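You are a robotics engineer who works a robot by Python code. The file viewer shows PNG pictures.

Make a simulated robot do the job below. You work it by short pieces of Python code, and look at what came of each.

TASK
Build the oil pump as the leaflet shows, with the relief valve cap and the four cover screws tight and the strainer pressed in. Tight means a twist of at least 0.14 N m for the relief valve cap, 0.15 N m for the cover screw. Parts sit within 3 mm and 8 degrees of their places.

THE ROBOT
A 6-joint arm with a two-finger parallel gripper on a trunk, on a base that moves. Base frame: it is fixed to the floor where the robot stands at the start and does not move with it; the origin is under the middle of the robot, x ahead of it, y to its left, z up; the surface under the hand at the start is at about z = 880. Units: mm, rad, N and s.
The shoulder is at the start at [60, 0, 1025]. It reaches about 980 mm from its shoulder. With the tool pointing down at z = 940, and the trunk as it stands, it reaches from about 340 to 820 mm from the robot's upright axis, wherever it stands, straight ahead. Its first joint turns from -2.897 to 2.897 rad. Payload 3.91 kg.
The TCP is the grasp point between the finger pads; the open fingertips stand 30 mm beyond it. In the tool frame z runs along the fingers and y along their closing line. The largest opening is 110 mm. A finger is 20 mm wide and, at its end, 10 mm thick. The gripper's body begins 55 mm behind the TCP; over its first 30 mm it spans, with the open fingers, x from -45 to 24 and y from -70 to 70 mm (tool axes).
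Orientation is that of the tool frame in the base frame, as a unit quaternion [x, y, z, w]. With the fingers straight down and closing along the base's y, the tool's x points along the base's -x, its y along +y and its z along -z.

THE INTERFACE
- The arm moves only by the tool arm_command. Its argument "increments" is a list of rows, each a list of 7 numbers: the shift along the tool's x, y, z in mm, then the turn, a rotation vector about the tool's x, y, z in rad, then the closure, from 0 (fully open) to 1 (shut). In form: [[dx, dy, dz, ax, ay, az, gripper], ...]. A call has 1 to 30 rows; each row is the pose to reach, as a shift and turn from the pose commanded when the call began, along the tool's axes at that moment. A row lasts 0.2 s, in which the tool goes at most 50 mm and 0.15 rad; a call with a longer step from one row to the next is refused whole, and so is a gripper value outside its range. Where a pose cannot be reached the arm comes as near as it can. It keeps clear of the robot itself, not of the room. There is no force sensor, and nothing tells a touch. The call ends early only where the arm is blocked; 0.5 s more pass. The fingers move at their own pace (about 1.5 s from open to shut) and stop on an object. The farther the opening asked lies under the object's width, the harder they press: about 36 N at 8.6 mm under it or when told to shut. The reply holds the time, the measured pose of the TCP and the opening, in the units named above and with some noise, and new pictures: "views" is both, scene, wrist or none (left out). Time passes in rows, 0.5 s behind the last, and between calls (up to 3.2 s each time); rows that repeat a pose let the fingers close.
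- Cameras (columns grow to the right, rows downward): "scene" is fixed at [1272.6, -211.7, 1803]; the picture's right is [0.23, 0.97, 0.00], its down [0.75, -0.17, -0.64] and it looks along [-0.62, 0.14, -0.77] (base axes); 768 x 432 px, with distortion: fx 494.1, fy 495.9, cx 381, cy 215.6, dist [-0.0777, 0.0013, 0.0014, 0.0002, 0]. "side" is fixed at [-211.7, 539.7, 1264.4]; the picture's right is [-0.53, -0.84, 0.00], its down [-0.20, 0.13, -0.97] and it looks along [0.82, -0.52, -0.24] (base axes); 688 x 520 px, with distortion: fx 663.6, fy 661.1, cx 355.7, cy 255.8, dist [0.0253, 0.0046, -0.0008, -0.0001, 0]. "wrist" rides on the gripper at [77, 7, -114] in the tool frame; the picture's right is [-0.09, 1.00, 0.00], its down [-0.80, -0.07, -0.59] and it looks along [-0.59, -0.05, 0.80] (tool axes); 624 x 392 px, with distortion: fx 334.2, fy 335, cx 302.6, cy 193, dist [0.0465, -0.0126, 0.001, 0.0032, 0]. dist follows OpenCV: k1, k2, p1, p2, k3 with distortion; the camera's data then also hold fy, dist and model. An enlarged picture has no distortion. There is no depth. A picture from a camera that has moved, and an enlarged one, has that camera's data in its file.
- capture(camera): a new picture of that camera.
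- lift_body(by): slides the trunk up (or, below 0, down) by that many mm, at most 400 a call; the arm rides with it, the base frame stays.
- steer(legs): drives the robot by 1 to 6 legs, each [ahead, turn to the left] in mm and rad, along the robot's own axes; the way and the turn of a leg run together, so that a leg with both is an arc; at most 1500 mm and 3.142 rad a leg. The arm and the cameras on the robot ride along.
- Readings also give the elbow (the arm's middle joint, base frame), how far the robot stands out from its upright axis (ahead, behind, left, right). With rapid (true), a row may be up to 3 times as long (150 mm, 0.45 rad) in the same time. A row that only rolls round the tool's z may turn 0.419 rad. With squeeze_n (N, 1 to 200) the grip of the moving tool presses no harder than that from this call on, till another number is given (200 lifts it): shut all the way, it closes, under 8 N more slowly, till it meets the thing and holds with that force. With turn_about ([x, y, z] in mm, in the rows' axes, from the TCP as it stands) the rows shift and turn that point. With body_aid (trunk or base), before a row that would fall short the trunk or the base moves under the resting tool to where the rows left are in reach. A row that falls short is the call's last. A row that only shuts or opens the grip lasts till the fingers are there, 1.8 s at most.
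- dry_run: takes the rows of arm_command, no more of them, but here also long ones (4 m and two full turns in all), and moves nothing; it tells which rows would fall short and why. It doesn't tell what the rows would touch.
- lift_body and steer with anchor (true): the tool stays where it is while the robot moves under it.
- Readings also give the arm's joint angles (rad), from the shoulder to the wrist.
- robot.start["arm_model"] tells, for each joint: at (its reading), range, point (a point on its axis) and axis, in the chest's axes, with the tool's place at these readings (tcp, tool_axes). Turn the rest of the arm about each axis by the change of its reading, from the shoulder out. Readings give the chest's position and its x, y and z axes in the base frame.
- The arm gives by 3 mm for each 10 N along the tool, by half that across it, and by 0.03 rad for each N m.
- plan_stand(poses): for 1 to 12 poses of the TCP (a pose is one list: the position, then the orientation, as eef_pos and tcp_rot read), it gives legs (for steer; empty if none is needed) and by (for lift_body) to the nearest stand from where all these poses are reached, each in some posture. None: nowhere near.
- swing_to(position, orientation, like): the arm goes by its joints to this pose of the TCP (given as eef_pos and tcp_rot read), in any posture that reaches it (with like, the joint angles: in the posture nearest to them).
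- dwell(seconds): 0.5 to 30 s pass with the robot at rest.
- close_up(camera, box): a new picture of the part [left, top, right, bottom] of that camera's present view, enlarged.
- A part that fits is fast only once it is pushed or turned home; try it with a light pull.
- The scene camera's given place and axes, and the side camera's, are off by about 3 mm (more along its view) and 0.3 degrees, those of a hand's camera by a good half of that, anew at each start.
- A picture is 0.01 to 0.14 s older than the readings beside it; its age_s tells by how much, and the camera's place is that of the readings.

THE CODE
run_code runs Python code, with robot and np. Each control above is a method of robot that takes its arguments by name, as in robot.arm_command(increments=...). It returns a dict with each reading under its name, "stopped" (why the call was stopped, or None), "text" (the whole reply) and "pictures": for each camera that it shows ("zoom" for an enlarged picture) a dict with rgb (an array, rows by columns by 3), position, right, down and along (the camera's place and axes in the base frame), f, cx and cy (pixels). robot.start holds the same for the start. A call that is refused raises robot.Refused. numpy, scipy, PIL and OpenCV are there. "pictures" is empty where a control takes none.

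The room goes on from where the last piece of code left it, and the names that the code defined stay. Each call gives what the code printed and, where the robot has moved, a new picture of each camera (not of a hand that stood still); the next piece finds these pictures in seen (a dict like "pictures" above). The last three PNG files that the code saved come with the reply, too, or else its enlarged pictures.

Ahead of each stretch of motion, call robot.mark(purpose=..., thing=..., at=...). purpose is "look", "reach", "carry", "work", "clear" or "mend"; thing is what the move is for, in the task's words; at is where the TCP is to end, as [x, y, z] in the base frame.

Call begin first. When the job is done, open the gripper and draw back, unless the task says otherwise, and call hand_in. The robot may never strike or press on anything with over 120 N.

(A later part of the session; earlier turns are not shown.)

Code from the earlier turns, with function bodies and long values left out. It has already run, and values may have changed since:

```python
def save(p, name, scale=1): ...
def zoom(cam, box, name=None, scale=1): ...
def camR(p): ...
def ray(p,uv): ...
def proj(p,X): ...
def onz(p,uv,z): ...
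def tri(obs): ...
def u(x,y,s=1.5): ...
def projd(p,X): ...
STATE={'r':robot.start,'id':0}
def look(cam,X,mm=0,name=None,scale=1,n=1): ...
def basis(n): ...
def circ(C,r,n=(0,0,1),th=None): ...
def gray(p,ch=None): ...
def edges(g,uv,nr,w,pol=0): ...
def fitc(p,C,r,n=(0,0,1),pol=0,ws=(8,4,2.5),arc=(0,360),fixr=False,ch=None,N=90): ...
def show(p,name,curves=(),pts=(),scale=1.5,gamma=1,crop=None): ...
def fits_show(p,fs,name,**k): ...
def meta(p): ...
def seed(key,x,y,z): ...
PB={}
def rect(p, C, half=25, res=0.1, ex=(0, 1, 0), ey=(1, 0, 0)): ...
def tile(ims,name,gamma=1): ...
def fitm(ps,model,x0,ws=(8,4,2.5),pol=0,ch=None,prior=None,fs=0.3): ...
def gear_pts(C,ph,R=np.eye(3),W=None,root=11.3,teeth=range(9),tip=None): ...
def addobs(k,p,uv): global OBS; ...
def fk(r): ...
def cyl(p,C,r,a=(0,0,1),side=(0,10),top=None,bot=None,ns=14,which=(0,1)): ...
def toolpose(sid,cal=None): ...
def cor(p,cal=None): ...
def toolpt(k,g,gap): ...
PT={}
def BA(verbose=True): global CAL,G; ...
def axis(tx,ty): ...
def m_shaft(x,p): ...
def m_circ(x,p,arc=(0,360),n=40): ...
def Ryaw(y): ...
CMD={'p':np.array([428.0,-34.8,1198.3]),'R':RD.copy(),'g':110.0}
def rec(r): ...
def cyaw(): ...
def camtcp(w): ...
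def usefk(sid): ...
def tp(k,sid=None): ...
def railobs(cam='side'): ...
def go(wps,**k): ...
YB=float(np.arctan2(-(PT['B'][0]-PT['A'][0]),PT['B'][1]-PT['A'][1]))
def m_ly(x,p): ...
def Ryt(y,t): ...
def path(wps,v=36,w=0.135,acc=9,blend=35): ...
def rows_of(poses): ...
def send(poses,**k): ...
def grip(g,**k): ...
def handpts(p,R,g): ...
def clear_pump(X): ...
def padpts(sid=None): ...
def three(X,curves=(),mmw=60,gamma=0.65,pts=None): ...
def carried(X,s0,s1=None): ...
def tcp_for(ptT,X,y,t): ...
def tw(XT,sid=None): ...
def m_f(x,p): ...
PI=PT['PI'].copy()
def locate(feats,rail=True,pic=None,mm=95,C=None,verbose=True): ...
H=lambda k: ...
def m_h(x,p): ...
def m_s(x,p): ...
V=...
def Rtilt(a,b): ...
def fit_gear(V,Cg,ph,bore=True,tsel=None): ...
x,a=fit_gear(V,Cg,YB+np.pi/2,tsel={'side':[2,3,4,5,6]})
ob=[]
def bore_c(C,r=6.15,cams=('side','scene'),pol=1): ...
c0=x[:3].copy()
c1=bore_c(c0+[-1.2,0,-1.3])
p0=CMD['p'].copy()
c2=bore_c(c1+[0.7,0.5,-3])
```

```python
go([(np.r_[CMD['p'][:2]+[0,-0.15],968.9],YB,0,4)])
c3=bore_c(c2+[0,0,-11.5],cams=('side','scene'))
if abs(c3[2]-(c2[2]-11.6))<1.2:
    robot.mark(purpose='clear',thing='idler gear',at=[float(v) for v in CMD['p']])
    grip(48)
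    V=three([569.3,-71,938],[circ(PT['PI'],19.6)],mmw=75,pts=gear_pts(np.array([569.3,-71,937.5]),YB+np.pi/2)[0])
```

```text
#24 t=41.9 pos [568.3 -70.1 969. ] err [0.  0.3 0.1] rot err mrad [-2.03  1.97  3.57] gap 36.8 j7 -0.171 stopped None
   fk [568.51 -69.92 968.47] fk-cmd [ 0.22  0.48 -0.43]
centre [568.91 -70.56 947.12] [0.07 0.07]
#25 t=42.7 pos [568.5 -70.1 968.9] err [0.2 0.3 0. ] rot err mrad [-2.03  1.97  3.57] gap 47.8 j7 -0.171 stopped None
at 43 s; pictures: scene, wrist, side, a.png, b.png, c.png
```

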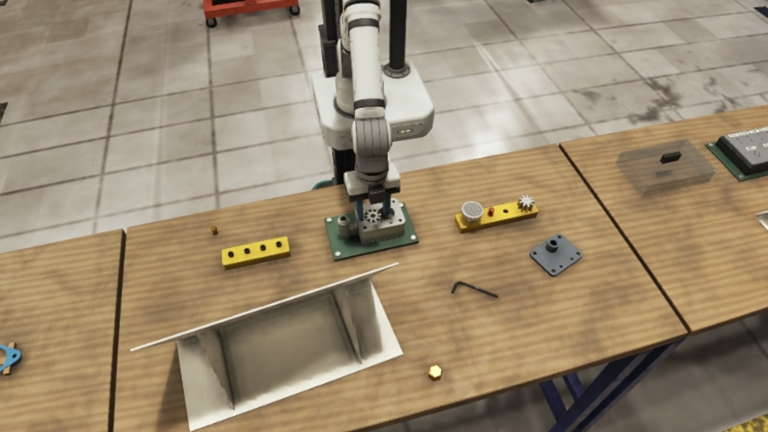

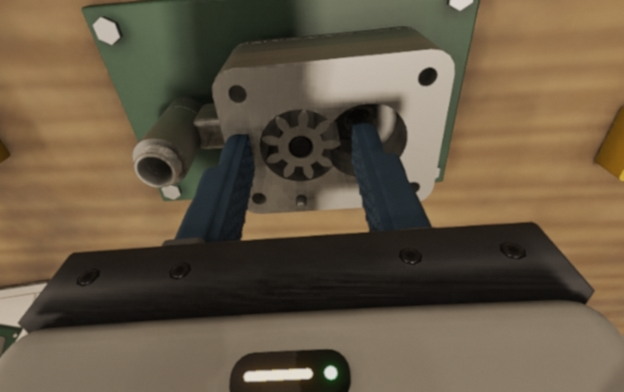

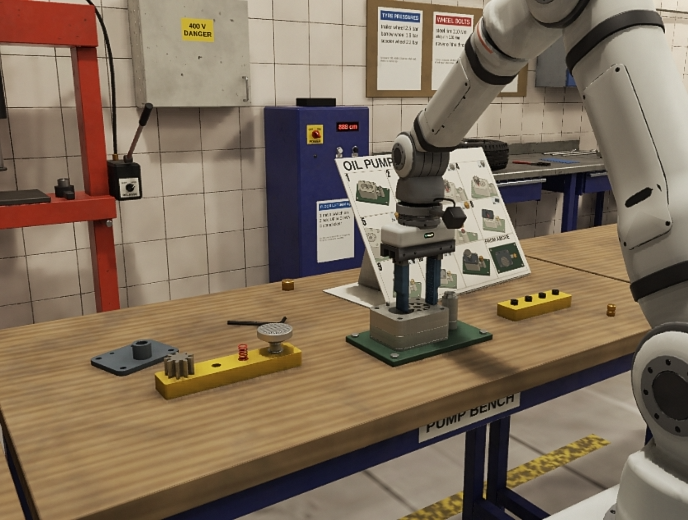

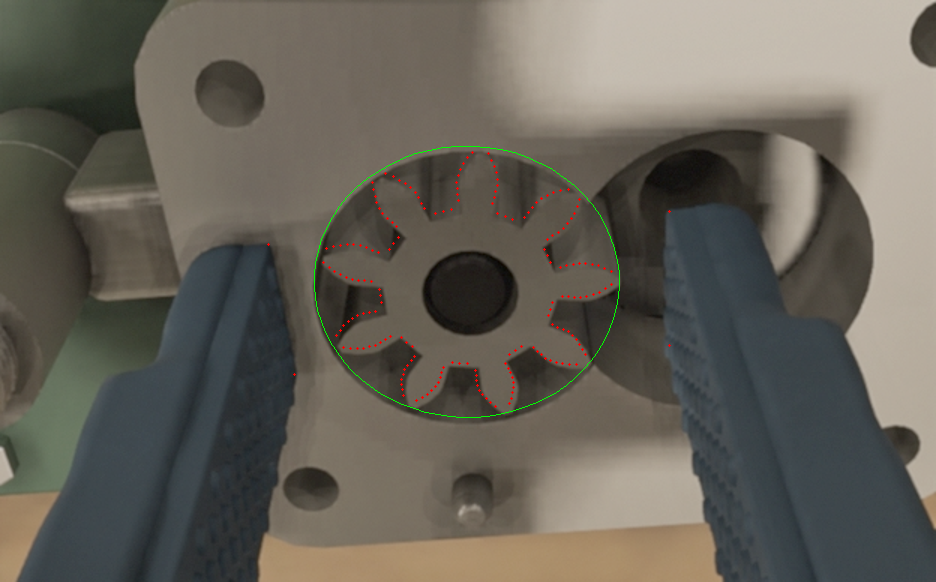

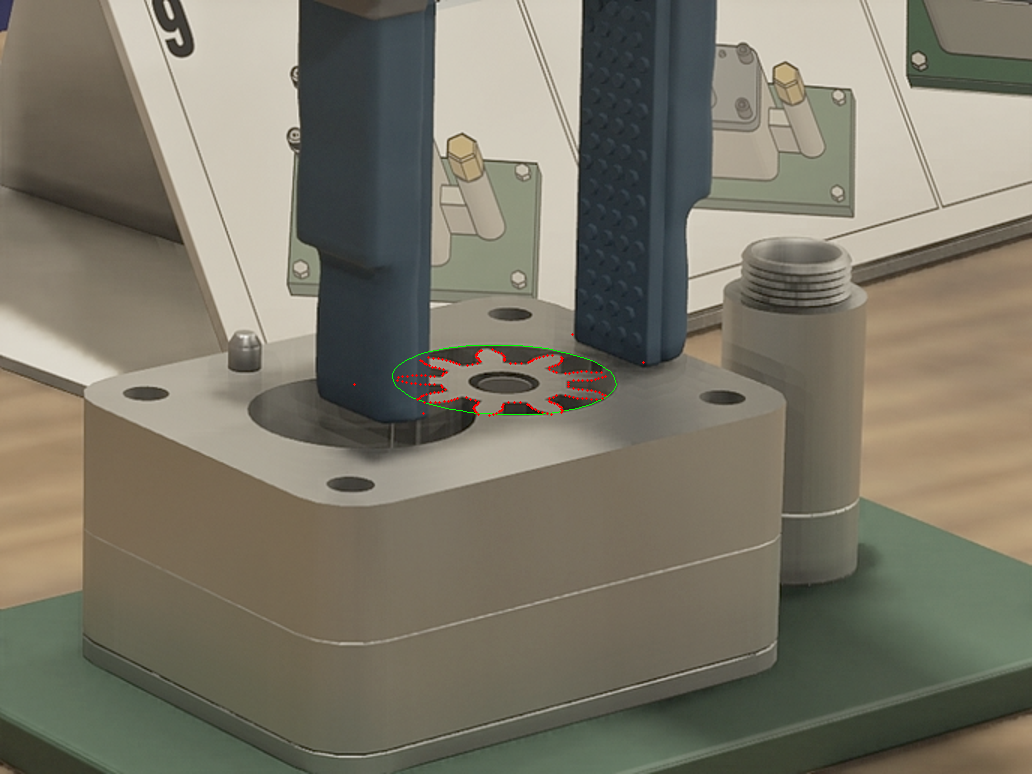

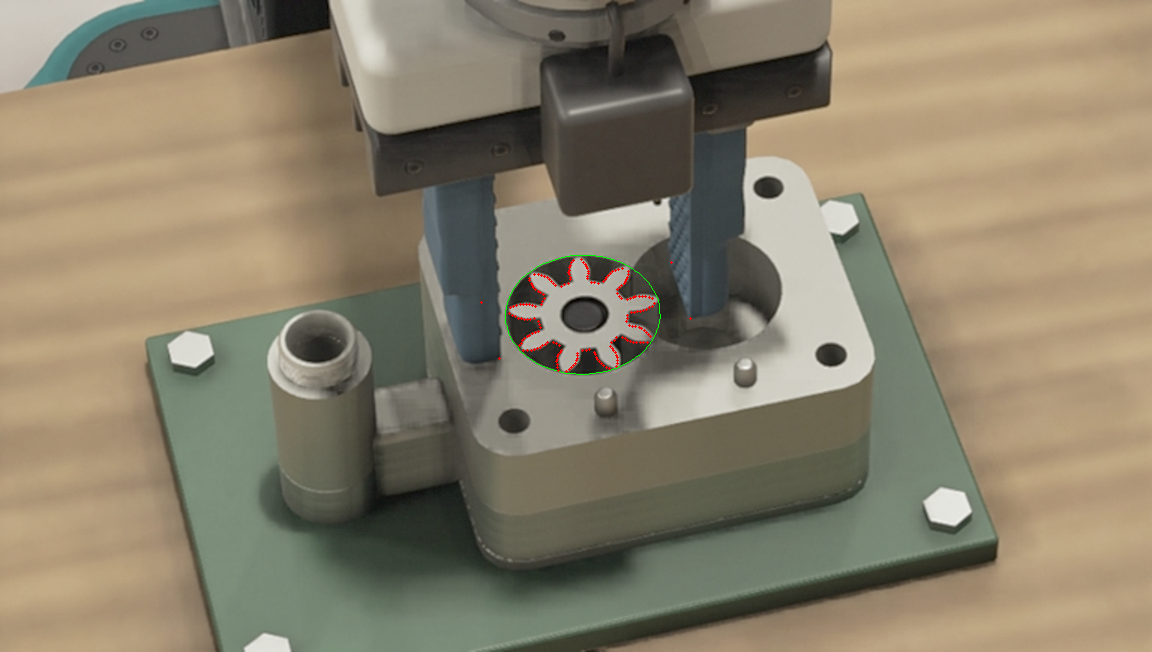

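```python
DG=PT['drive'].copy(); YD=np.radians(21.9); yv=np.array([-np.sin(YD),np.cos(YD),0]); GD=DG+0.48*yv+[0,0,21]
robot.mark(purpose='reach',thing='drive gear',at=[float(v) for v in GD])
go([(np.r_[CMD['p'][:2]+[0,4],1000],YB,50,24),(GD+[0,-6,53],YD,50),(GD+[0,0,14],YD,50,16),(GD+[0,-0.4,0],YD,50,7)],blend=25)
locate([])
V=three(DG,mmw=70,pts=gear_pts(DG,np.radians(31.9))[0])
print('gear centre in tool',(DG-toolpose(STATE['id'])[0])@toolpose(STATE['id'])[1])
pi_=look('scene',PI,n=2); ps_=look('side',PI,n=2)
xi,ai=fit_gear({'scene':pi_,'side':ps_},[569.3,-71,937.5],YB+np.pi/2)
```

```text
#26 t=46.9 pos [598.3 297.1 947.4] err [ 1.21 -0.87  0.44] rot err mrad [ 3.93  0.76 -1.95] gap 49.6 j7 0.126 stopped None
   fk [598.4  296.68 947.95] fk-cmd [ 1.31 -1.29  0.99]
locate n=4 cost 1.0 pos [598.63 297.12 947.59] pos-cmd [ 1.54 -0.85  0.63] rot-cmd [ 1.92 -2.87 -3.9 ]
gear centre in tool [ 1.04  1.24 21.63]
top [569.05 -70.62 937.73] phase 92.45 lean mrad [ 0.19 -0.49] bottom [569.05 -70.61 913.93] rms 0.14
at 47 s; pictures: scene, wrist, side, a.png, b.png, c.png
```

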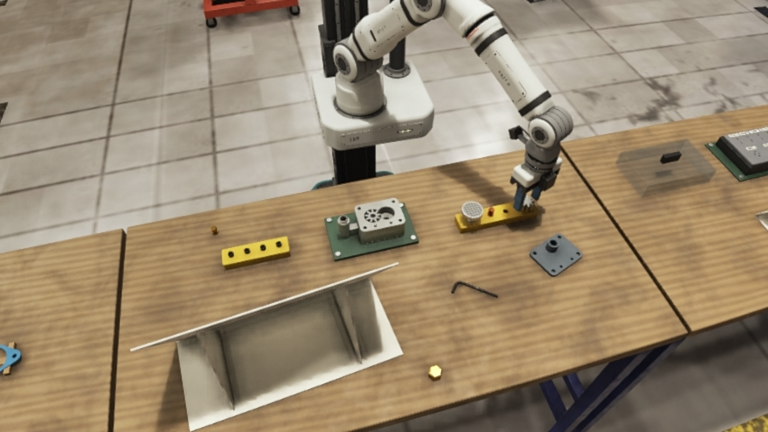

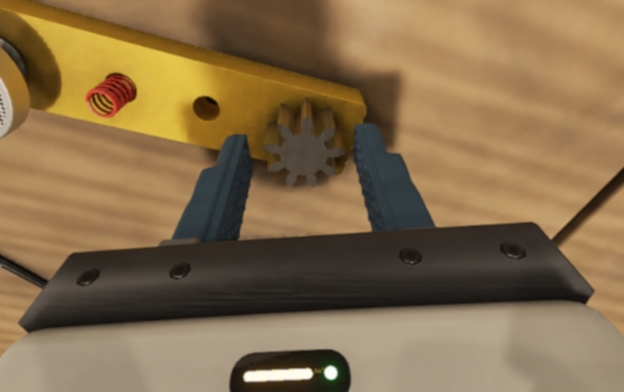

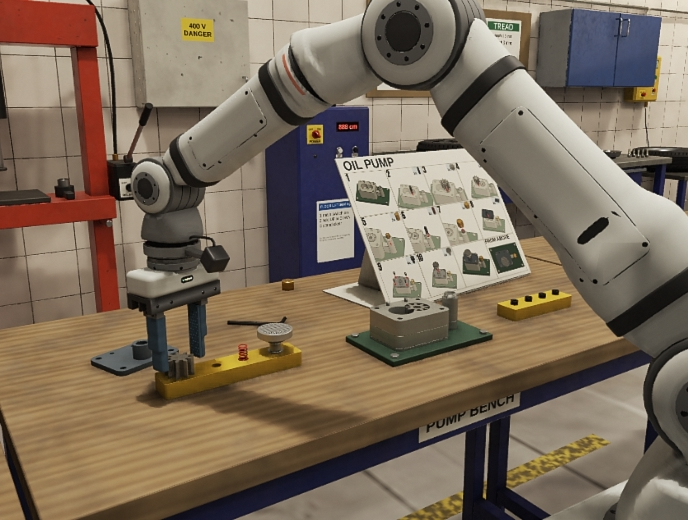

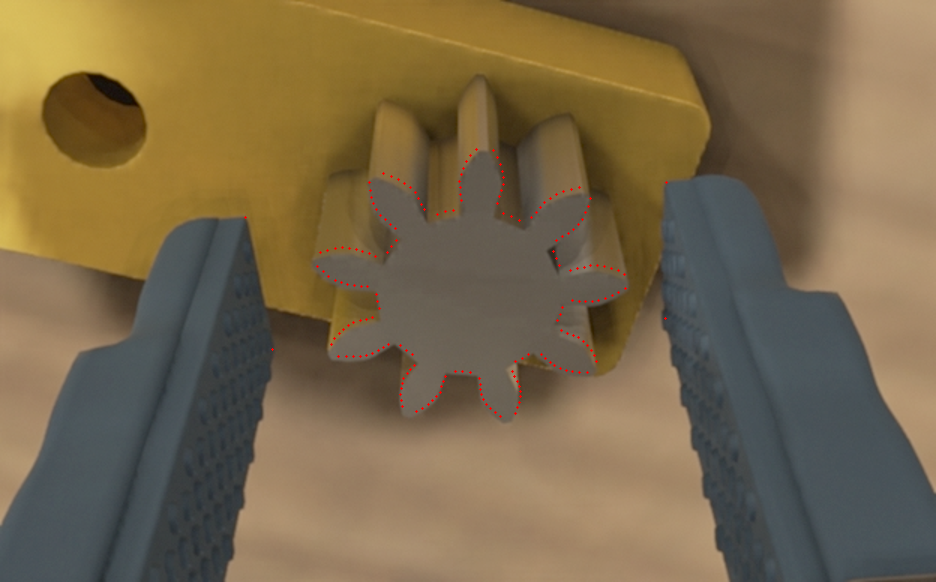

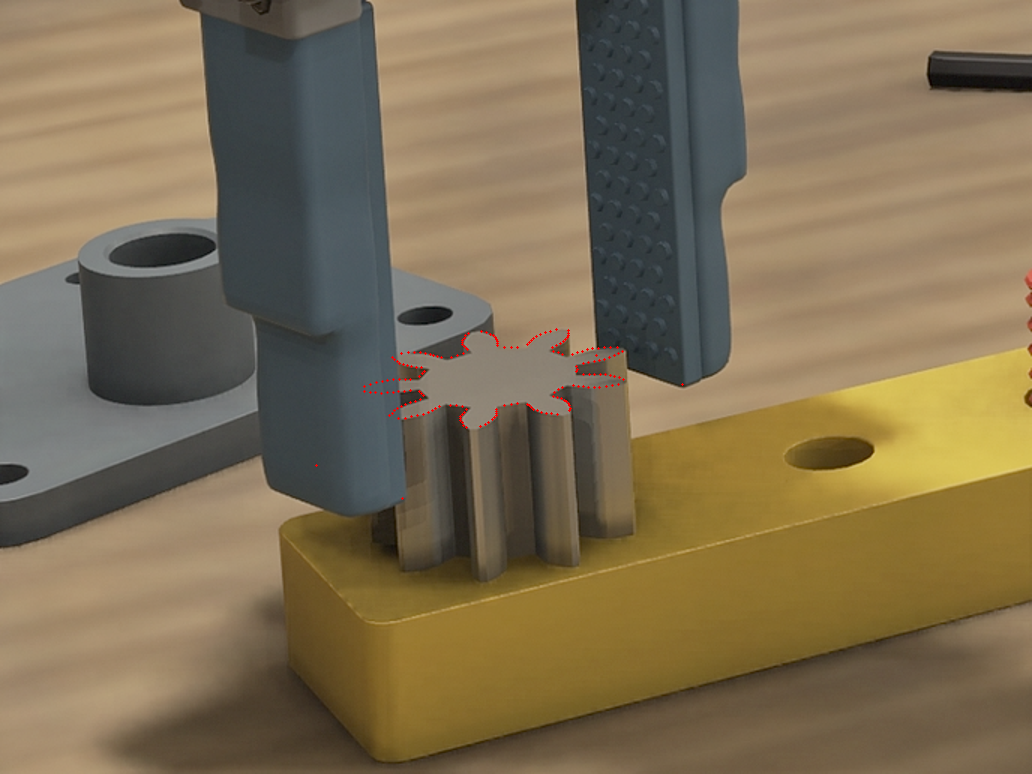

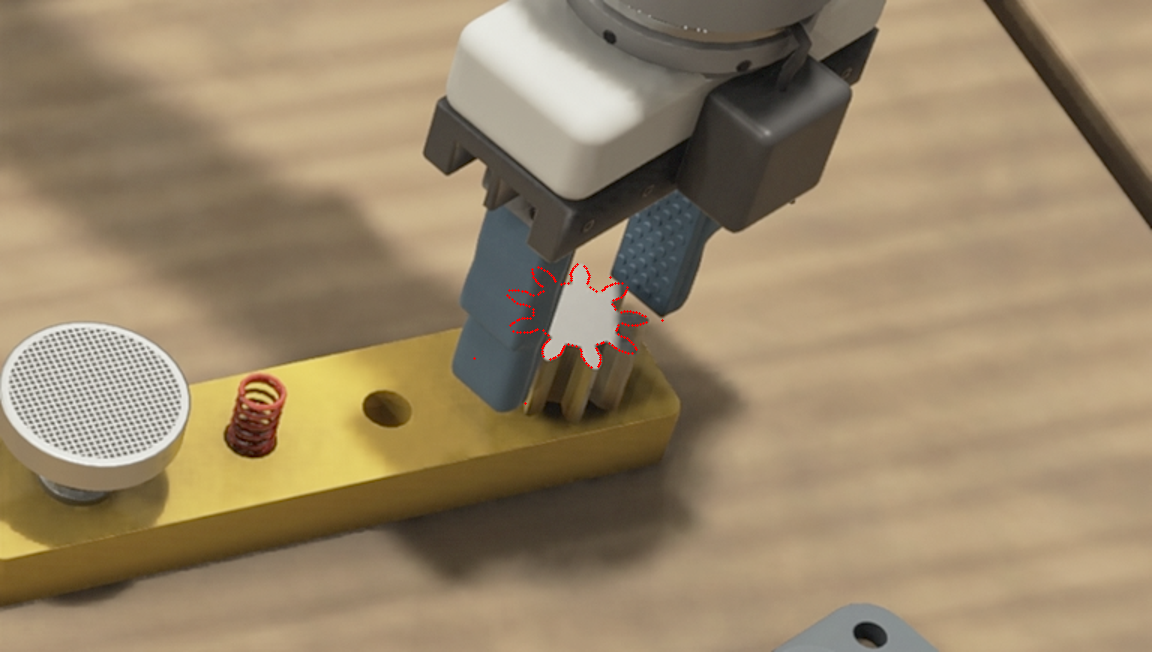

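```python
R=CMD['R']; p1=CMD['p']+R@[0.4,1.2,0.7]
send([(p1,R,50,YD,0.),(p1,R,0,YD,0.)]); SG=STATE['id']
if STATE['r']['finger_gap']>38: grip(0); SG=STATE['id']
locate([]); t,R=toolpose(SG); cT=(DG-t)@R; print(cT)
robot.mark(purpose='carry',thing='drive gear',at=[568.2,-38.6,969])
go([(p1+[0,0,34],YD,0,6)])
locate([]); Cg=tw(cT)
V=three(Cg-[0,0,20],[circ(Cg-[0,0,42],7)],mmw=70,pts=gear_pts(Cg,np.radians(31.9))[0])
```

```text
#27 t=48.1 pos [596.4 299.3 945.7] err [ 0.13  0.37 -0.56] rot err mrad [ 3.93  0.76 -1.95] gap 37.0 j7 0.129 stopped None
locate n=4 cost 0.5 pos [597.66 298.85 946.39] pos-cmd [ 1.39 -0.09  0.13] rot-cmd [ 1.68 -1.78 -3.16]
[ 0.75 -0.73 20.42]
#28 t=49.8 pos [596.5 299.3 979.9] err [ 0.23  0.37 -0.36] rot err mrad [ 3.93  0.76 -1.95] gap 37.0 j7 0.129 stopped None
   fk [596.86 298.58 980.6 ] fk-cmd [ 0.59 -0.35  0.33]
locate n=4 cost 0.9 pos [597.22 299.05 980.9 ] pos-cmd [0.95 0.12 0.64] rot-cmd [ 1.03 -0.89 -3.14]
at 50 s; pictures: scene, wrist, side, a.png, b.png, c.png
```

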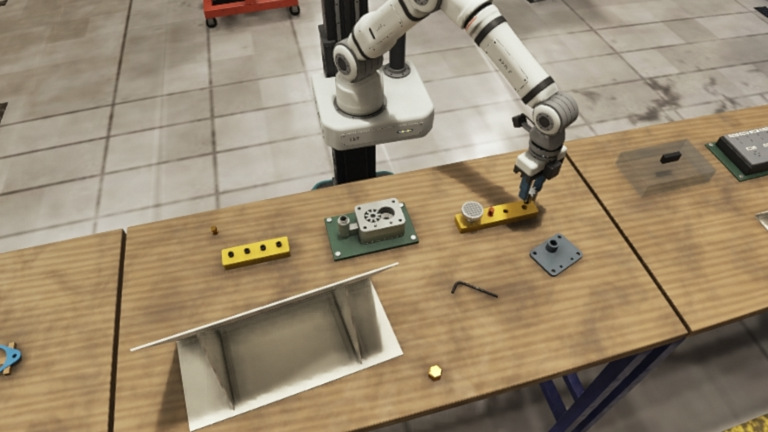

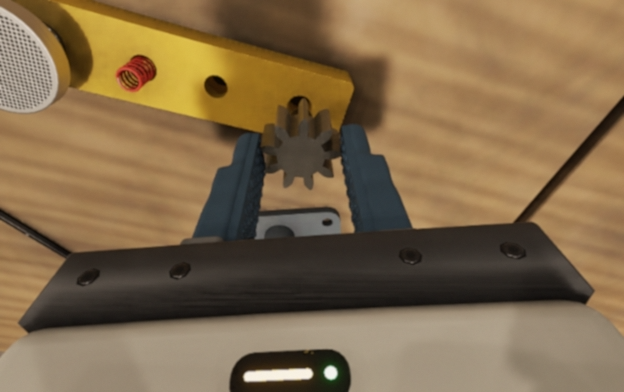

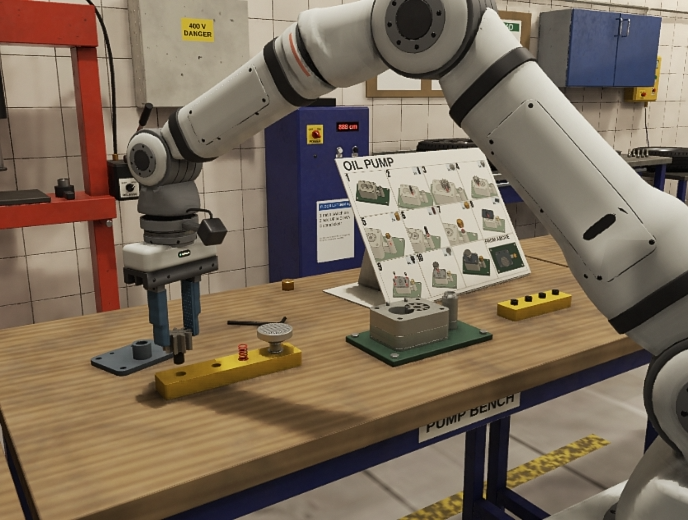

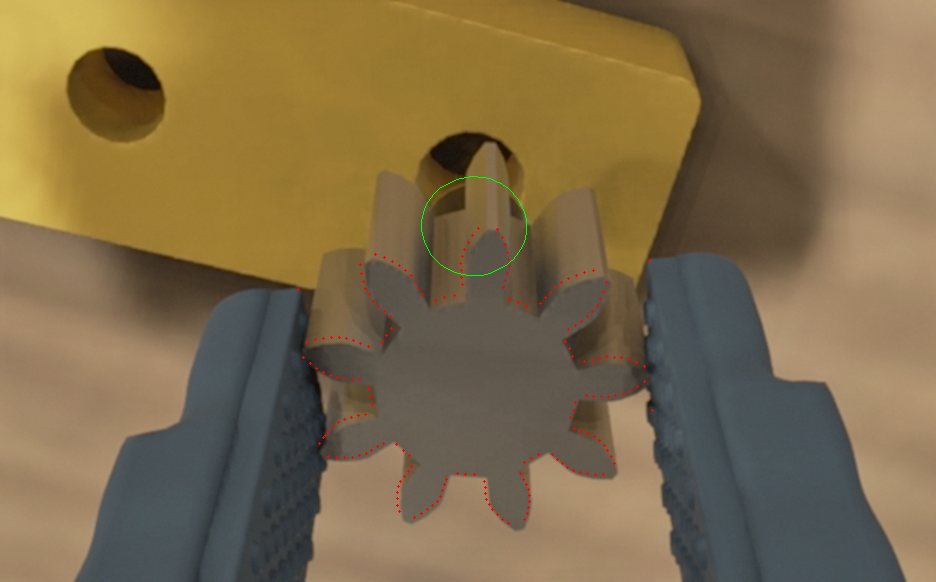

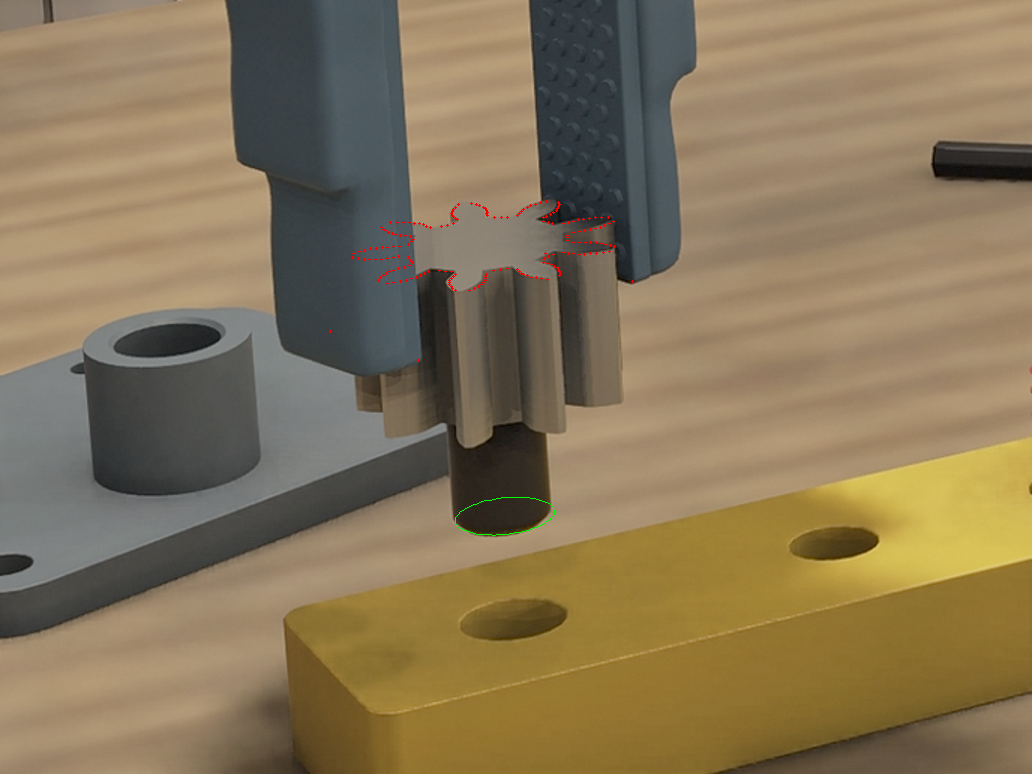

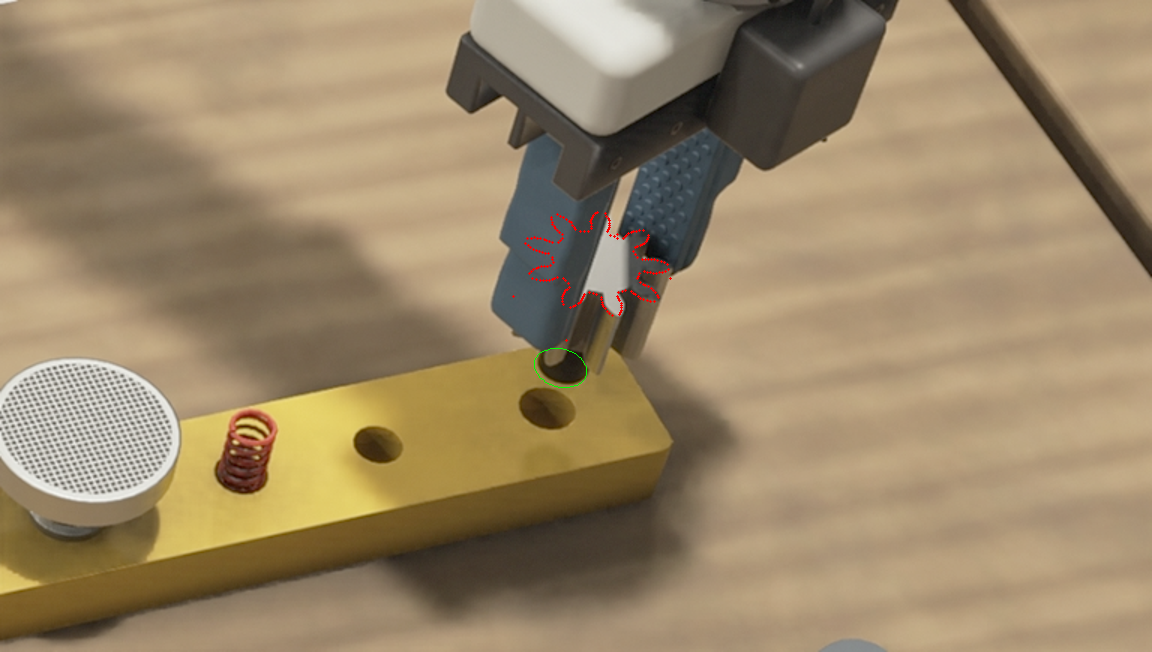

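```python
PD=PT['PD'].copy(); YM=np.radians(1.0)
go([(np.r_[CMD['p'][:2]+[-1,-8],1022],YD,0,24),([PD[0],PD[1]+4,1022],YM,0,32),([567.8,-38.85,998],YM,0,12),([567.8,-38.85,984],YM,0,5)],blend=25)
locate([H('A'),H('B'),H('C')])
Cg=tw([0.3,-0.45,20.42])
V=three(Cg-[0,0,15],[circ(PD,19.6)],mmw=75,pts=gear_pts(Cg,YM+np.pi/2)[0])
x,a=fit_gear(V,Cg,YM+np.pi/2,bore=False,tsel={'side':[2,3,4,5,6]}); print(PD)
```

```text
#29 t=53.9 pos [567.7 -39.1 984.2] err [-0.1  -0.25  0.2 ] rot err mrad [-2.02  1.98  0.55] gap 37.0 j7 -0.093 stopped None
   fk [567.95 -38.52 983.68] fk-cmd [ 0.15  0.33 -0.32]
  w [-0.34  0.29  0.  ] 3.94 0.05
  w [-0.48 -0.01  0.  ] 3.93 0.07
  w [-0.06  1.33  0.  ] 5.18 0.42
locate n=6 cost 1.8 pos [568.2  -38.62 984.33] pos-cmd [0.4  0.23 0.33] rot-cmd [-0.96  3.18  0.77]
top [567.95 -39.17 964.04] phase 90.92 lean mrad [9.42 5.84] bottom [567.73 -39.31 940.24] rms 0.19
[568.21 -39.08 938.12]
at 54 s; pictures: scene, wrist, side, a.png, b.png, c.png
```

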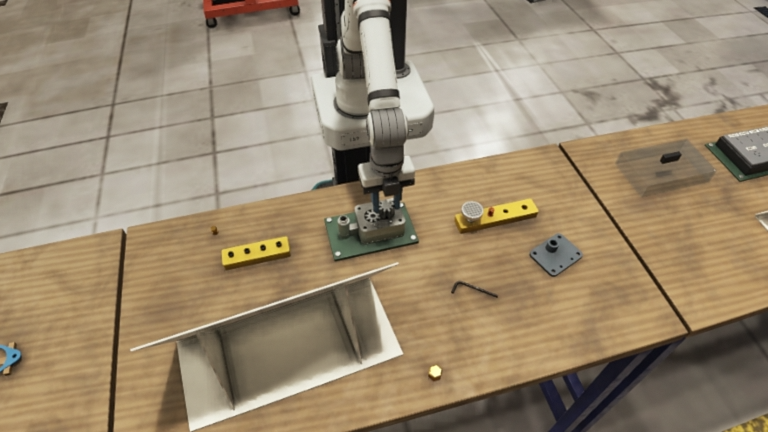

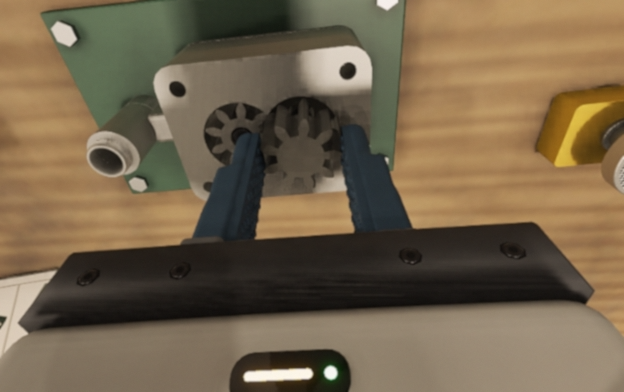

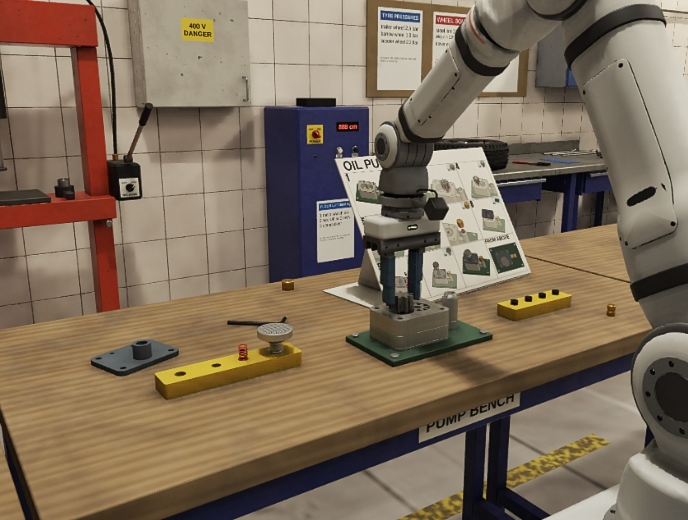

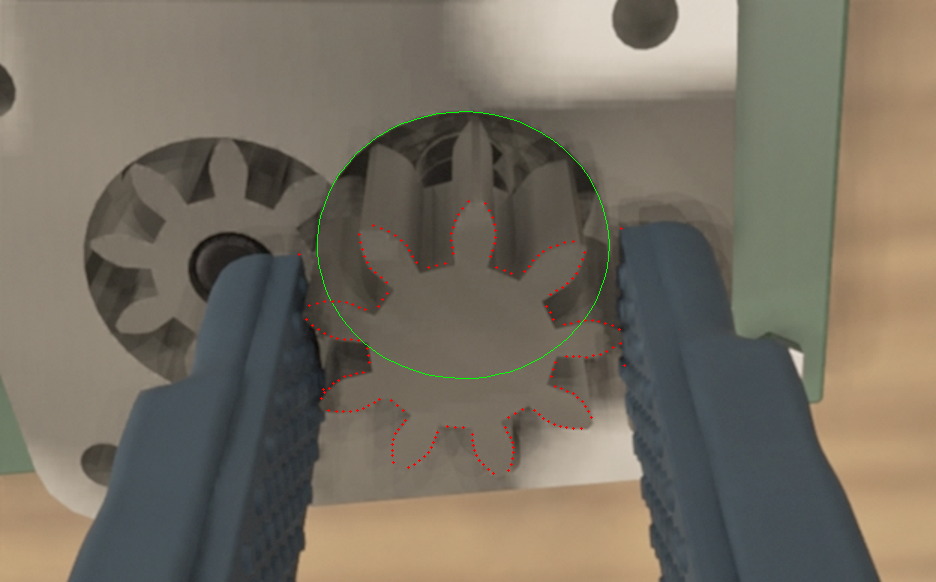

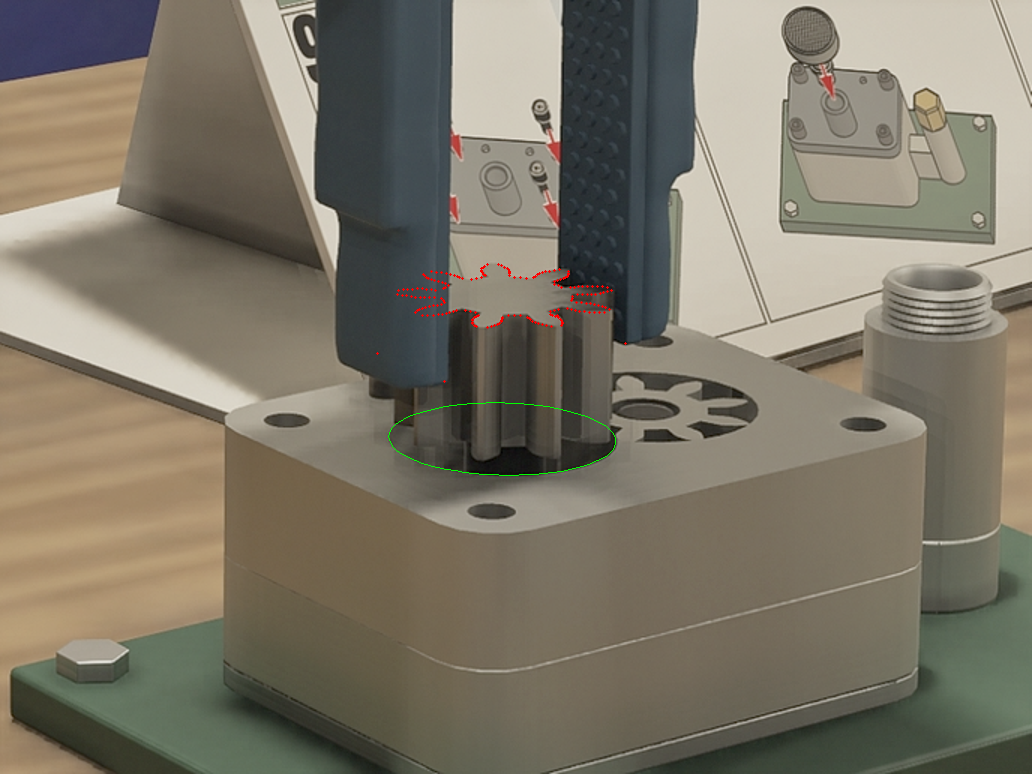

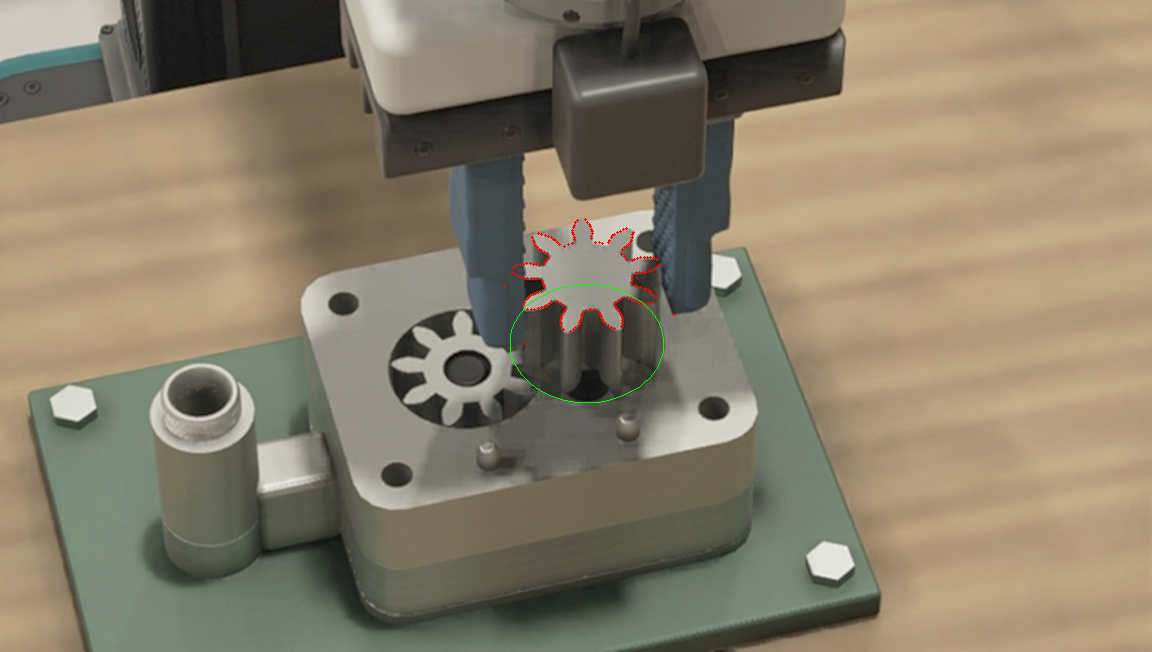

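```python
p0=CMD['p'].copy(); z0=x[2]
send([(p0+[0.4,0.2,dz],CMD['R'],0,YM,0.) for dz in(-1,-3,-5.2)])
Vv={c:look(c,x[:3]+[0.3,0.2,-5]) for c in('side','scene')}
best=[fit_gear(Vv,x[:3]+[0.3,0.2,dz],x[3],bore=False,tsel={'side':[2,3,4,5,6]}) for dz in(-5.2,)]
show(cor(Vv['side']),'a.png',pts=proj(cor(Vv['side']),gear_pts(best[0][0][:3],best[0][0][3])[0]),gamma=.65)
print('expected',z0-5.2)
```

```text
#30 t=54.7 pos [567.4 -38.7 979.1] err [-0.8  -0.05  0.3 ] rot err mrad [-2.02  1.98  0.55] gap 37.0 j7 -0.093 stopped None
top [567.6  -38.92 959.06] phase 90.69 lean mrad [ 3.87 -5.54] bottom [567.51 -38.79 935.26] rms 0.3
expected 958.8362801208954
at 55 s; pictures: scene, wrist, side, a.png
```

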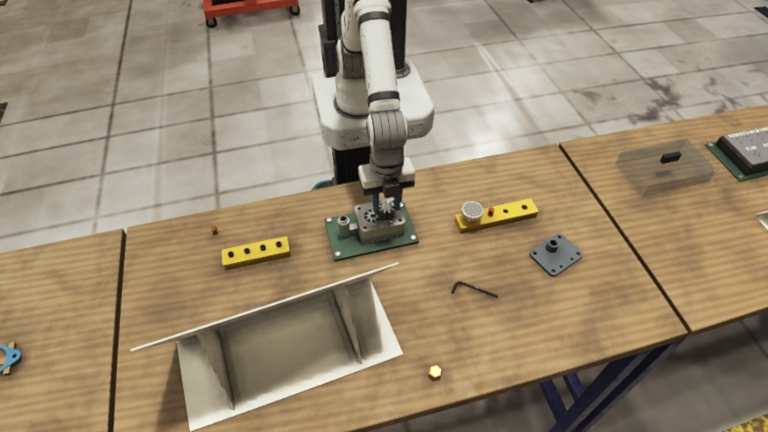

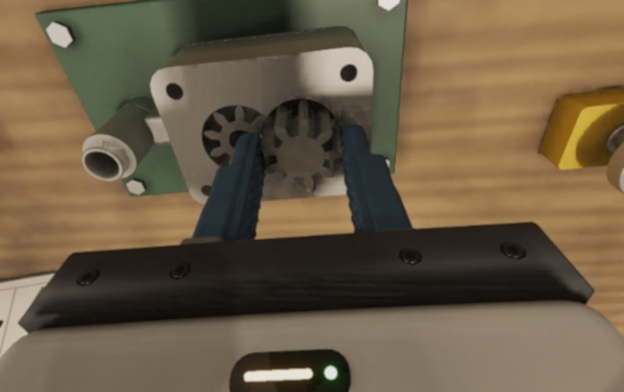

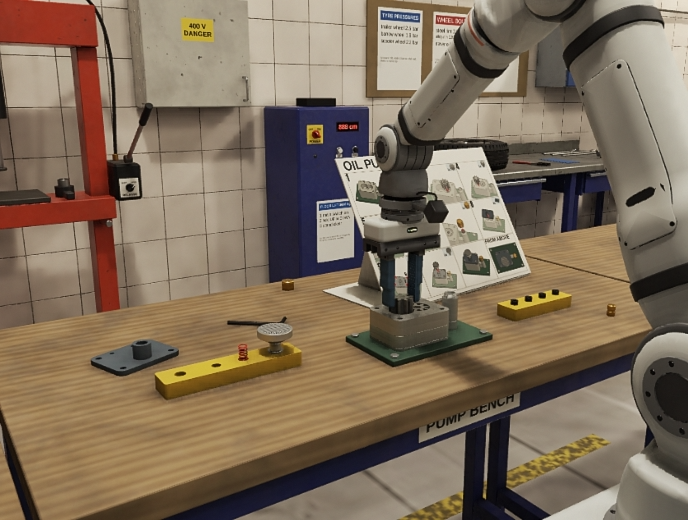

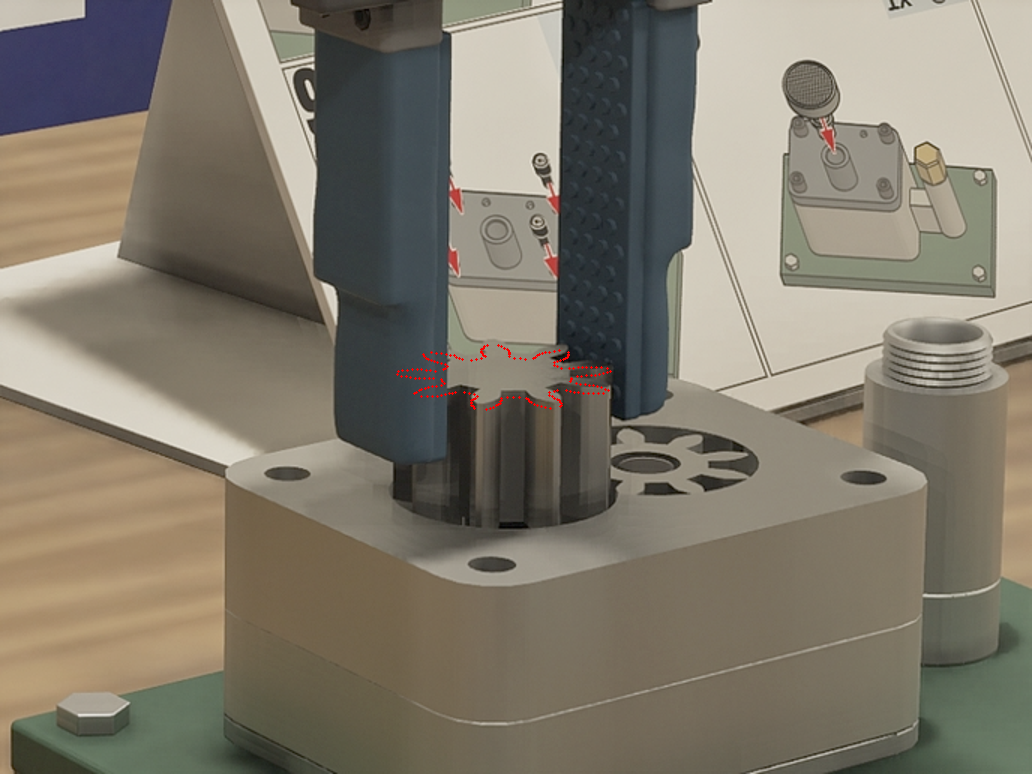

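```python
xx,aa=fit_gear(Vv,[568.2,-38.9,959.7],x[3],bore=False,tsel={'side':[2,3,4,5,6]})
locate([H('A'),H('B')],verbose=False)
if xx[2]<960.6:
    go([(np.r_[CMD['p'][:2]+[0.1,0],968.6],YM,0,3)])
    locate([H('A'),H('B')],verbose=False)
    Cg=tw([0.3,-0.45,20.42]); V=three(Cg,[circ(PD,19.6)],mmw=75,pts=gear_pts(Cg,YM+np.pi/2)[0])
```

```text
top [568.38 -39.18 960.02] phase 90.94 lean mrad [4.35 1.78] bottom [568.27 -39.22 936.22] rms 0.18
locate n=6 cost 1.6 pos [568.55 -38.54 980.31] pos-cmd [0.35 0.11 1.51] rot-cmd [-1.16  2.42  0.65]
#31 t=55.8 pos [569.1 -39.3 969.2] err [ 0.8  -0.65  0.6 ] rot err mrad [-2.02  1.98  0.55] gap 37.0 j7 -0.091 stopped None
   fk [569.   -38.59 970.19] fk-cmd [0.7  0.06 1.59]
locate n=6 cost 1.2 pos [568.95 -38.35 970.29] pos-cmd [0.65 0.3  1.69] rot-cmd [-1.32  1.35 -0.12]
at 56 s; pictures: scene, wrist, side, a.png, b.png, c.png
```

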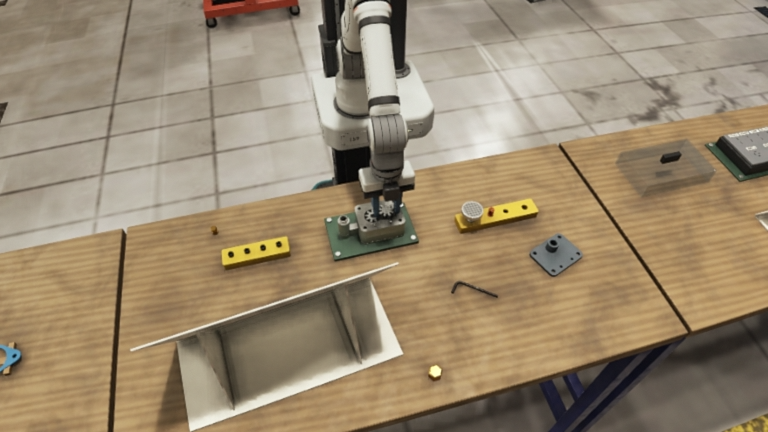

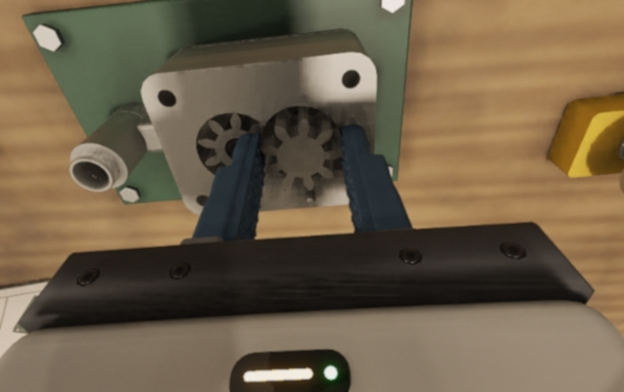

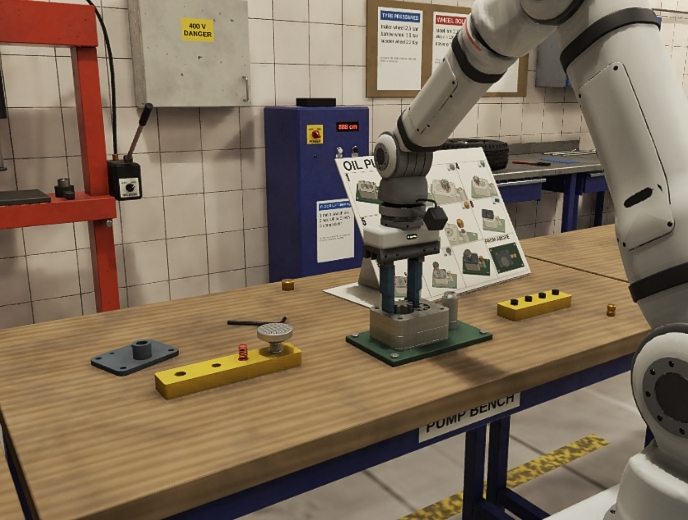

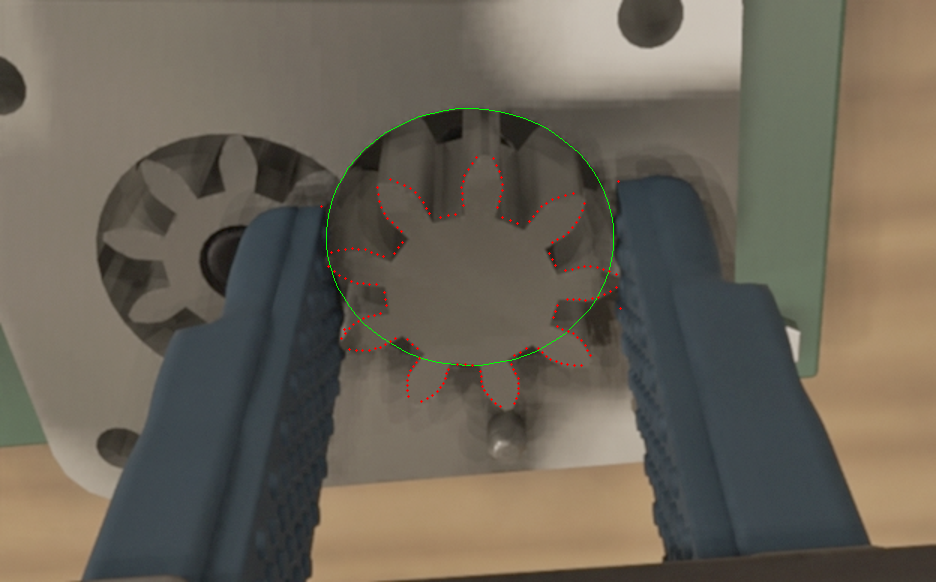

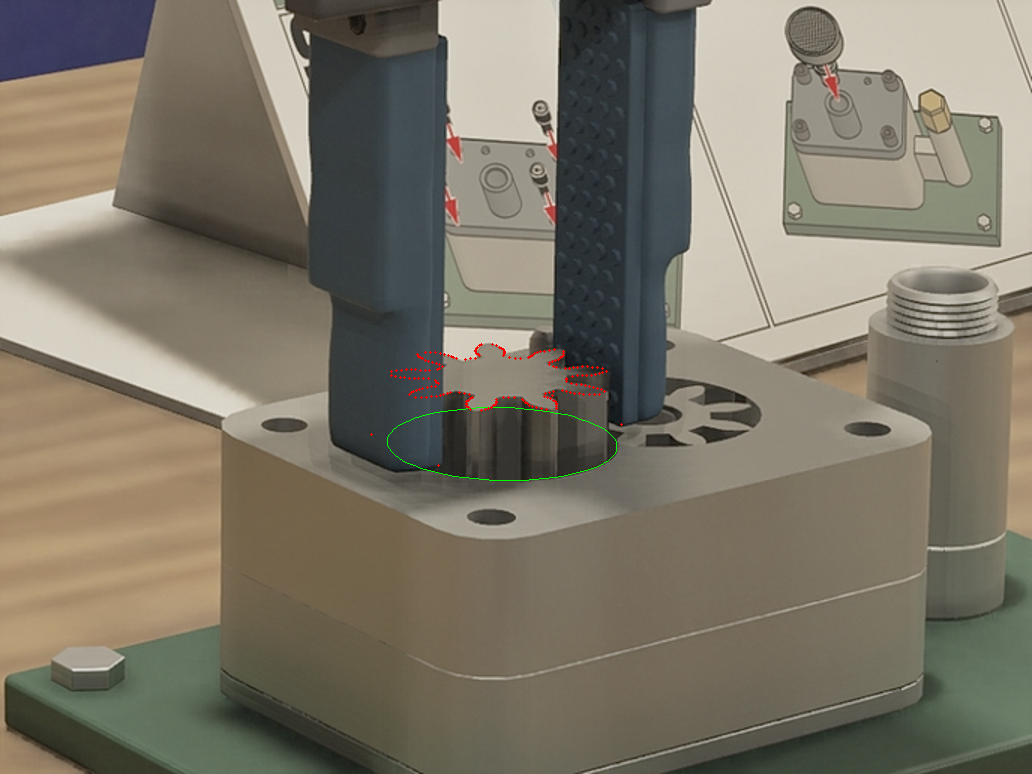

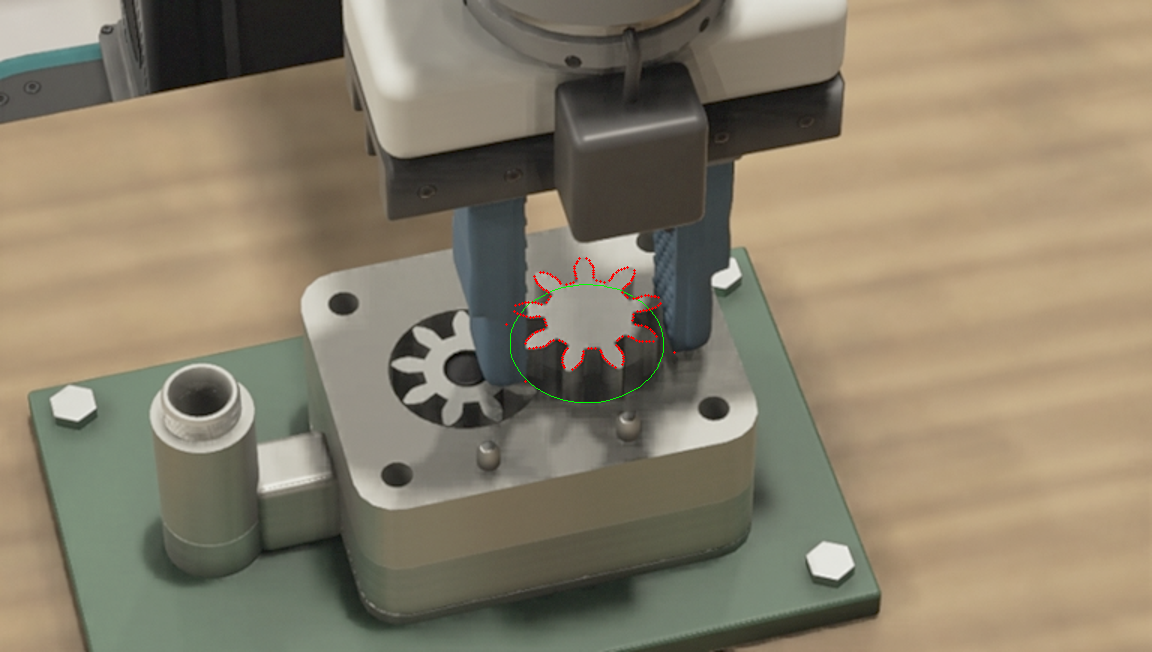

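```python
robot.mark(purpose='clear',thing='drive gear',at=[float(v) for v in CMD['p']])
grip(46)
Vv={c:look(c,PD,n=2) for c in('side','scene')}
xx,aa=fit_gear(Vv,[568.2,-39,937.7],YM+np.pi/2,bore=False,tsel={'side':[2,3,4,5,6]})
show(cor(Vv['scene']),'a.png',pts=proj(cor(Vv['scene']),gear_pts(xx[:3],xx[3])[0]),gamma=.65)
pl=[cor(look(c,[489,-438,892],n=3)) for c in('side','scene')]
def m_p(x,p): return cyl(p,x[:3],x[3],side=(2,8),top=(0,x[3]-1) if p['cam']=='side' else (0.2,x[3]-0.8),ns=10)
x,rms,e=fitm(pl,m_p,[489.2,-438.3,900,7.4],ws=(6,3,2),ch=(-0.3,0,1)); print('plunger',x,rms); PL=x.copy()
tile([np.array(show(p,None,pts=proj(p,m_p(x,p)[0]),scale=3,gamma=.7))[y0:y0+500,x0:x0+500] for p,(x0,y0) in zip(pl,[(780,500),(900,400)])],'b.png')
pb=[cor(PB[c]) for c in('scene','side','wrist')]
x,rms,e=fitm([pb[0],pb[2]],m_circ,[571.5,-139,950,8.0],pol=1,ws=(5,3,2)); print('valve bore',x,rms); VALVE=x[:3].copy()
pv=[cor(look(c,VALVE,n=3)) for c in('side','scene')]
tile([np.array(show(p,None,[circ(VALVE,x[3])],scale=4,gamma=.7))[y0:y0+600,x0:x0+600] for p,(x0,y0) in zip(pv,[(1080,800),(1230,600)])],'c.png')
```

```text
#32 t=56.6 pos [569.2 -39.3 969. ] err [ 0.9  -0.65  0.4 ] rot err mrad [-2.02  1.98  0.55] gap 45.7 j7 -0.091 stopped None
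top [568.4  -39.26 937.79] phase 91.72 lean mrad [ 2.27 -1.26] bottom [568.35 -39.23 913.99] rms 0.14
plunger [ 488.69 -438.55  900.      6.92] 0.20340352683631877
valve bore [ 571.49 -139.05  950.08    8.02] 0.11669798691975462
at 57 s; pictures: scene, wrist, side, a.png, b.png, c.png
```

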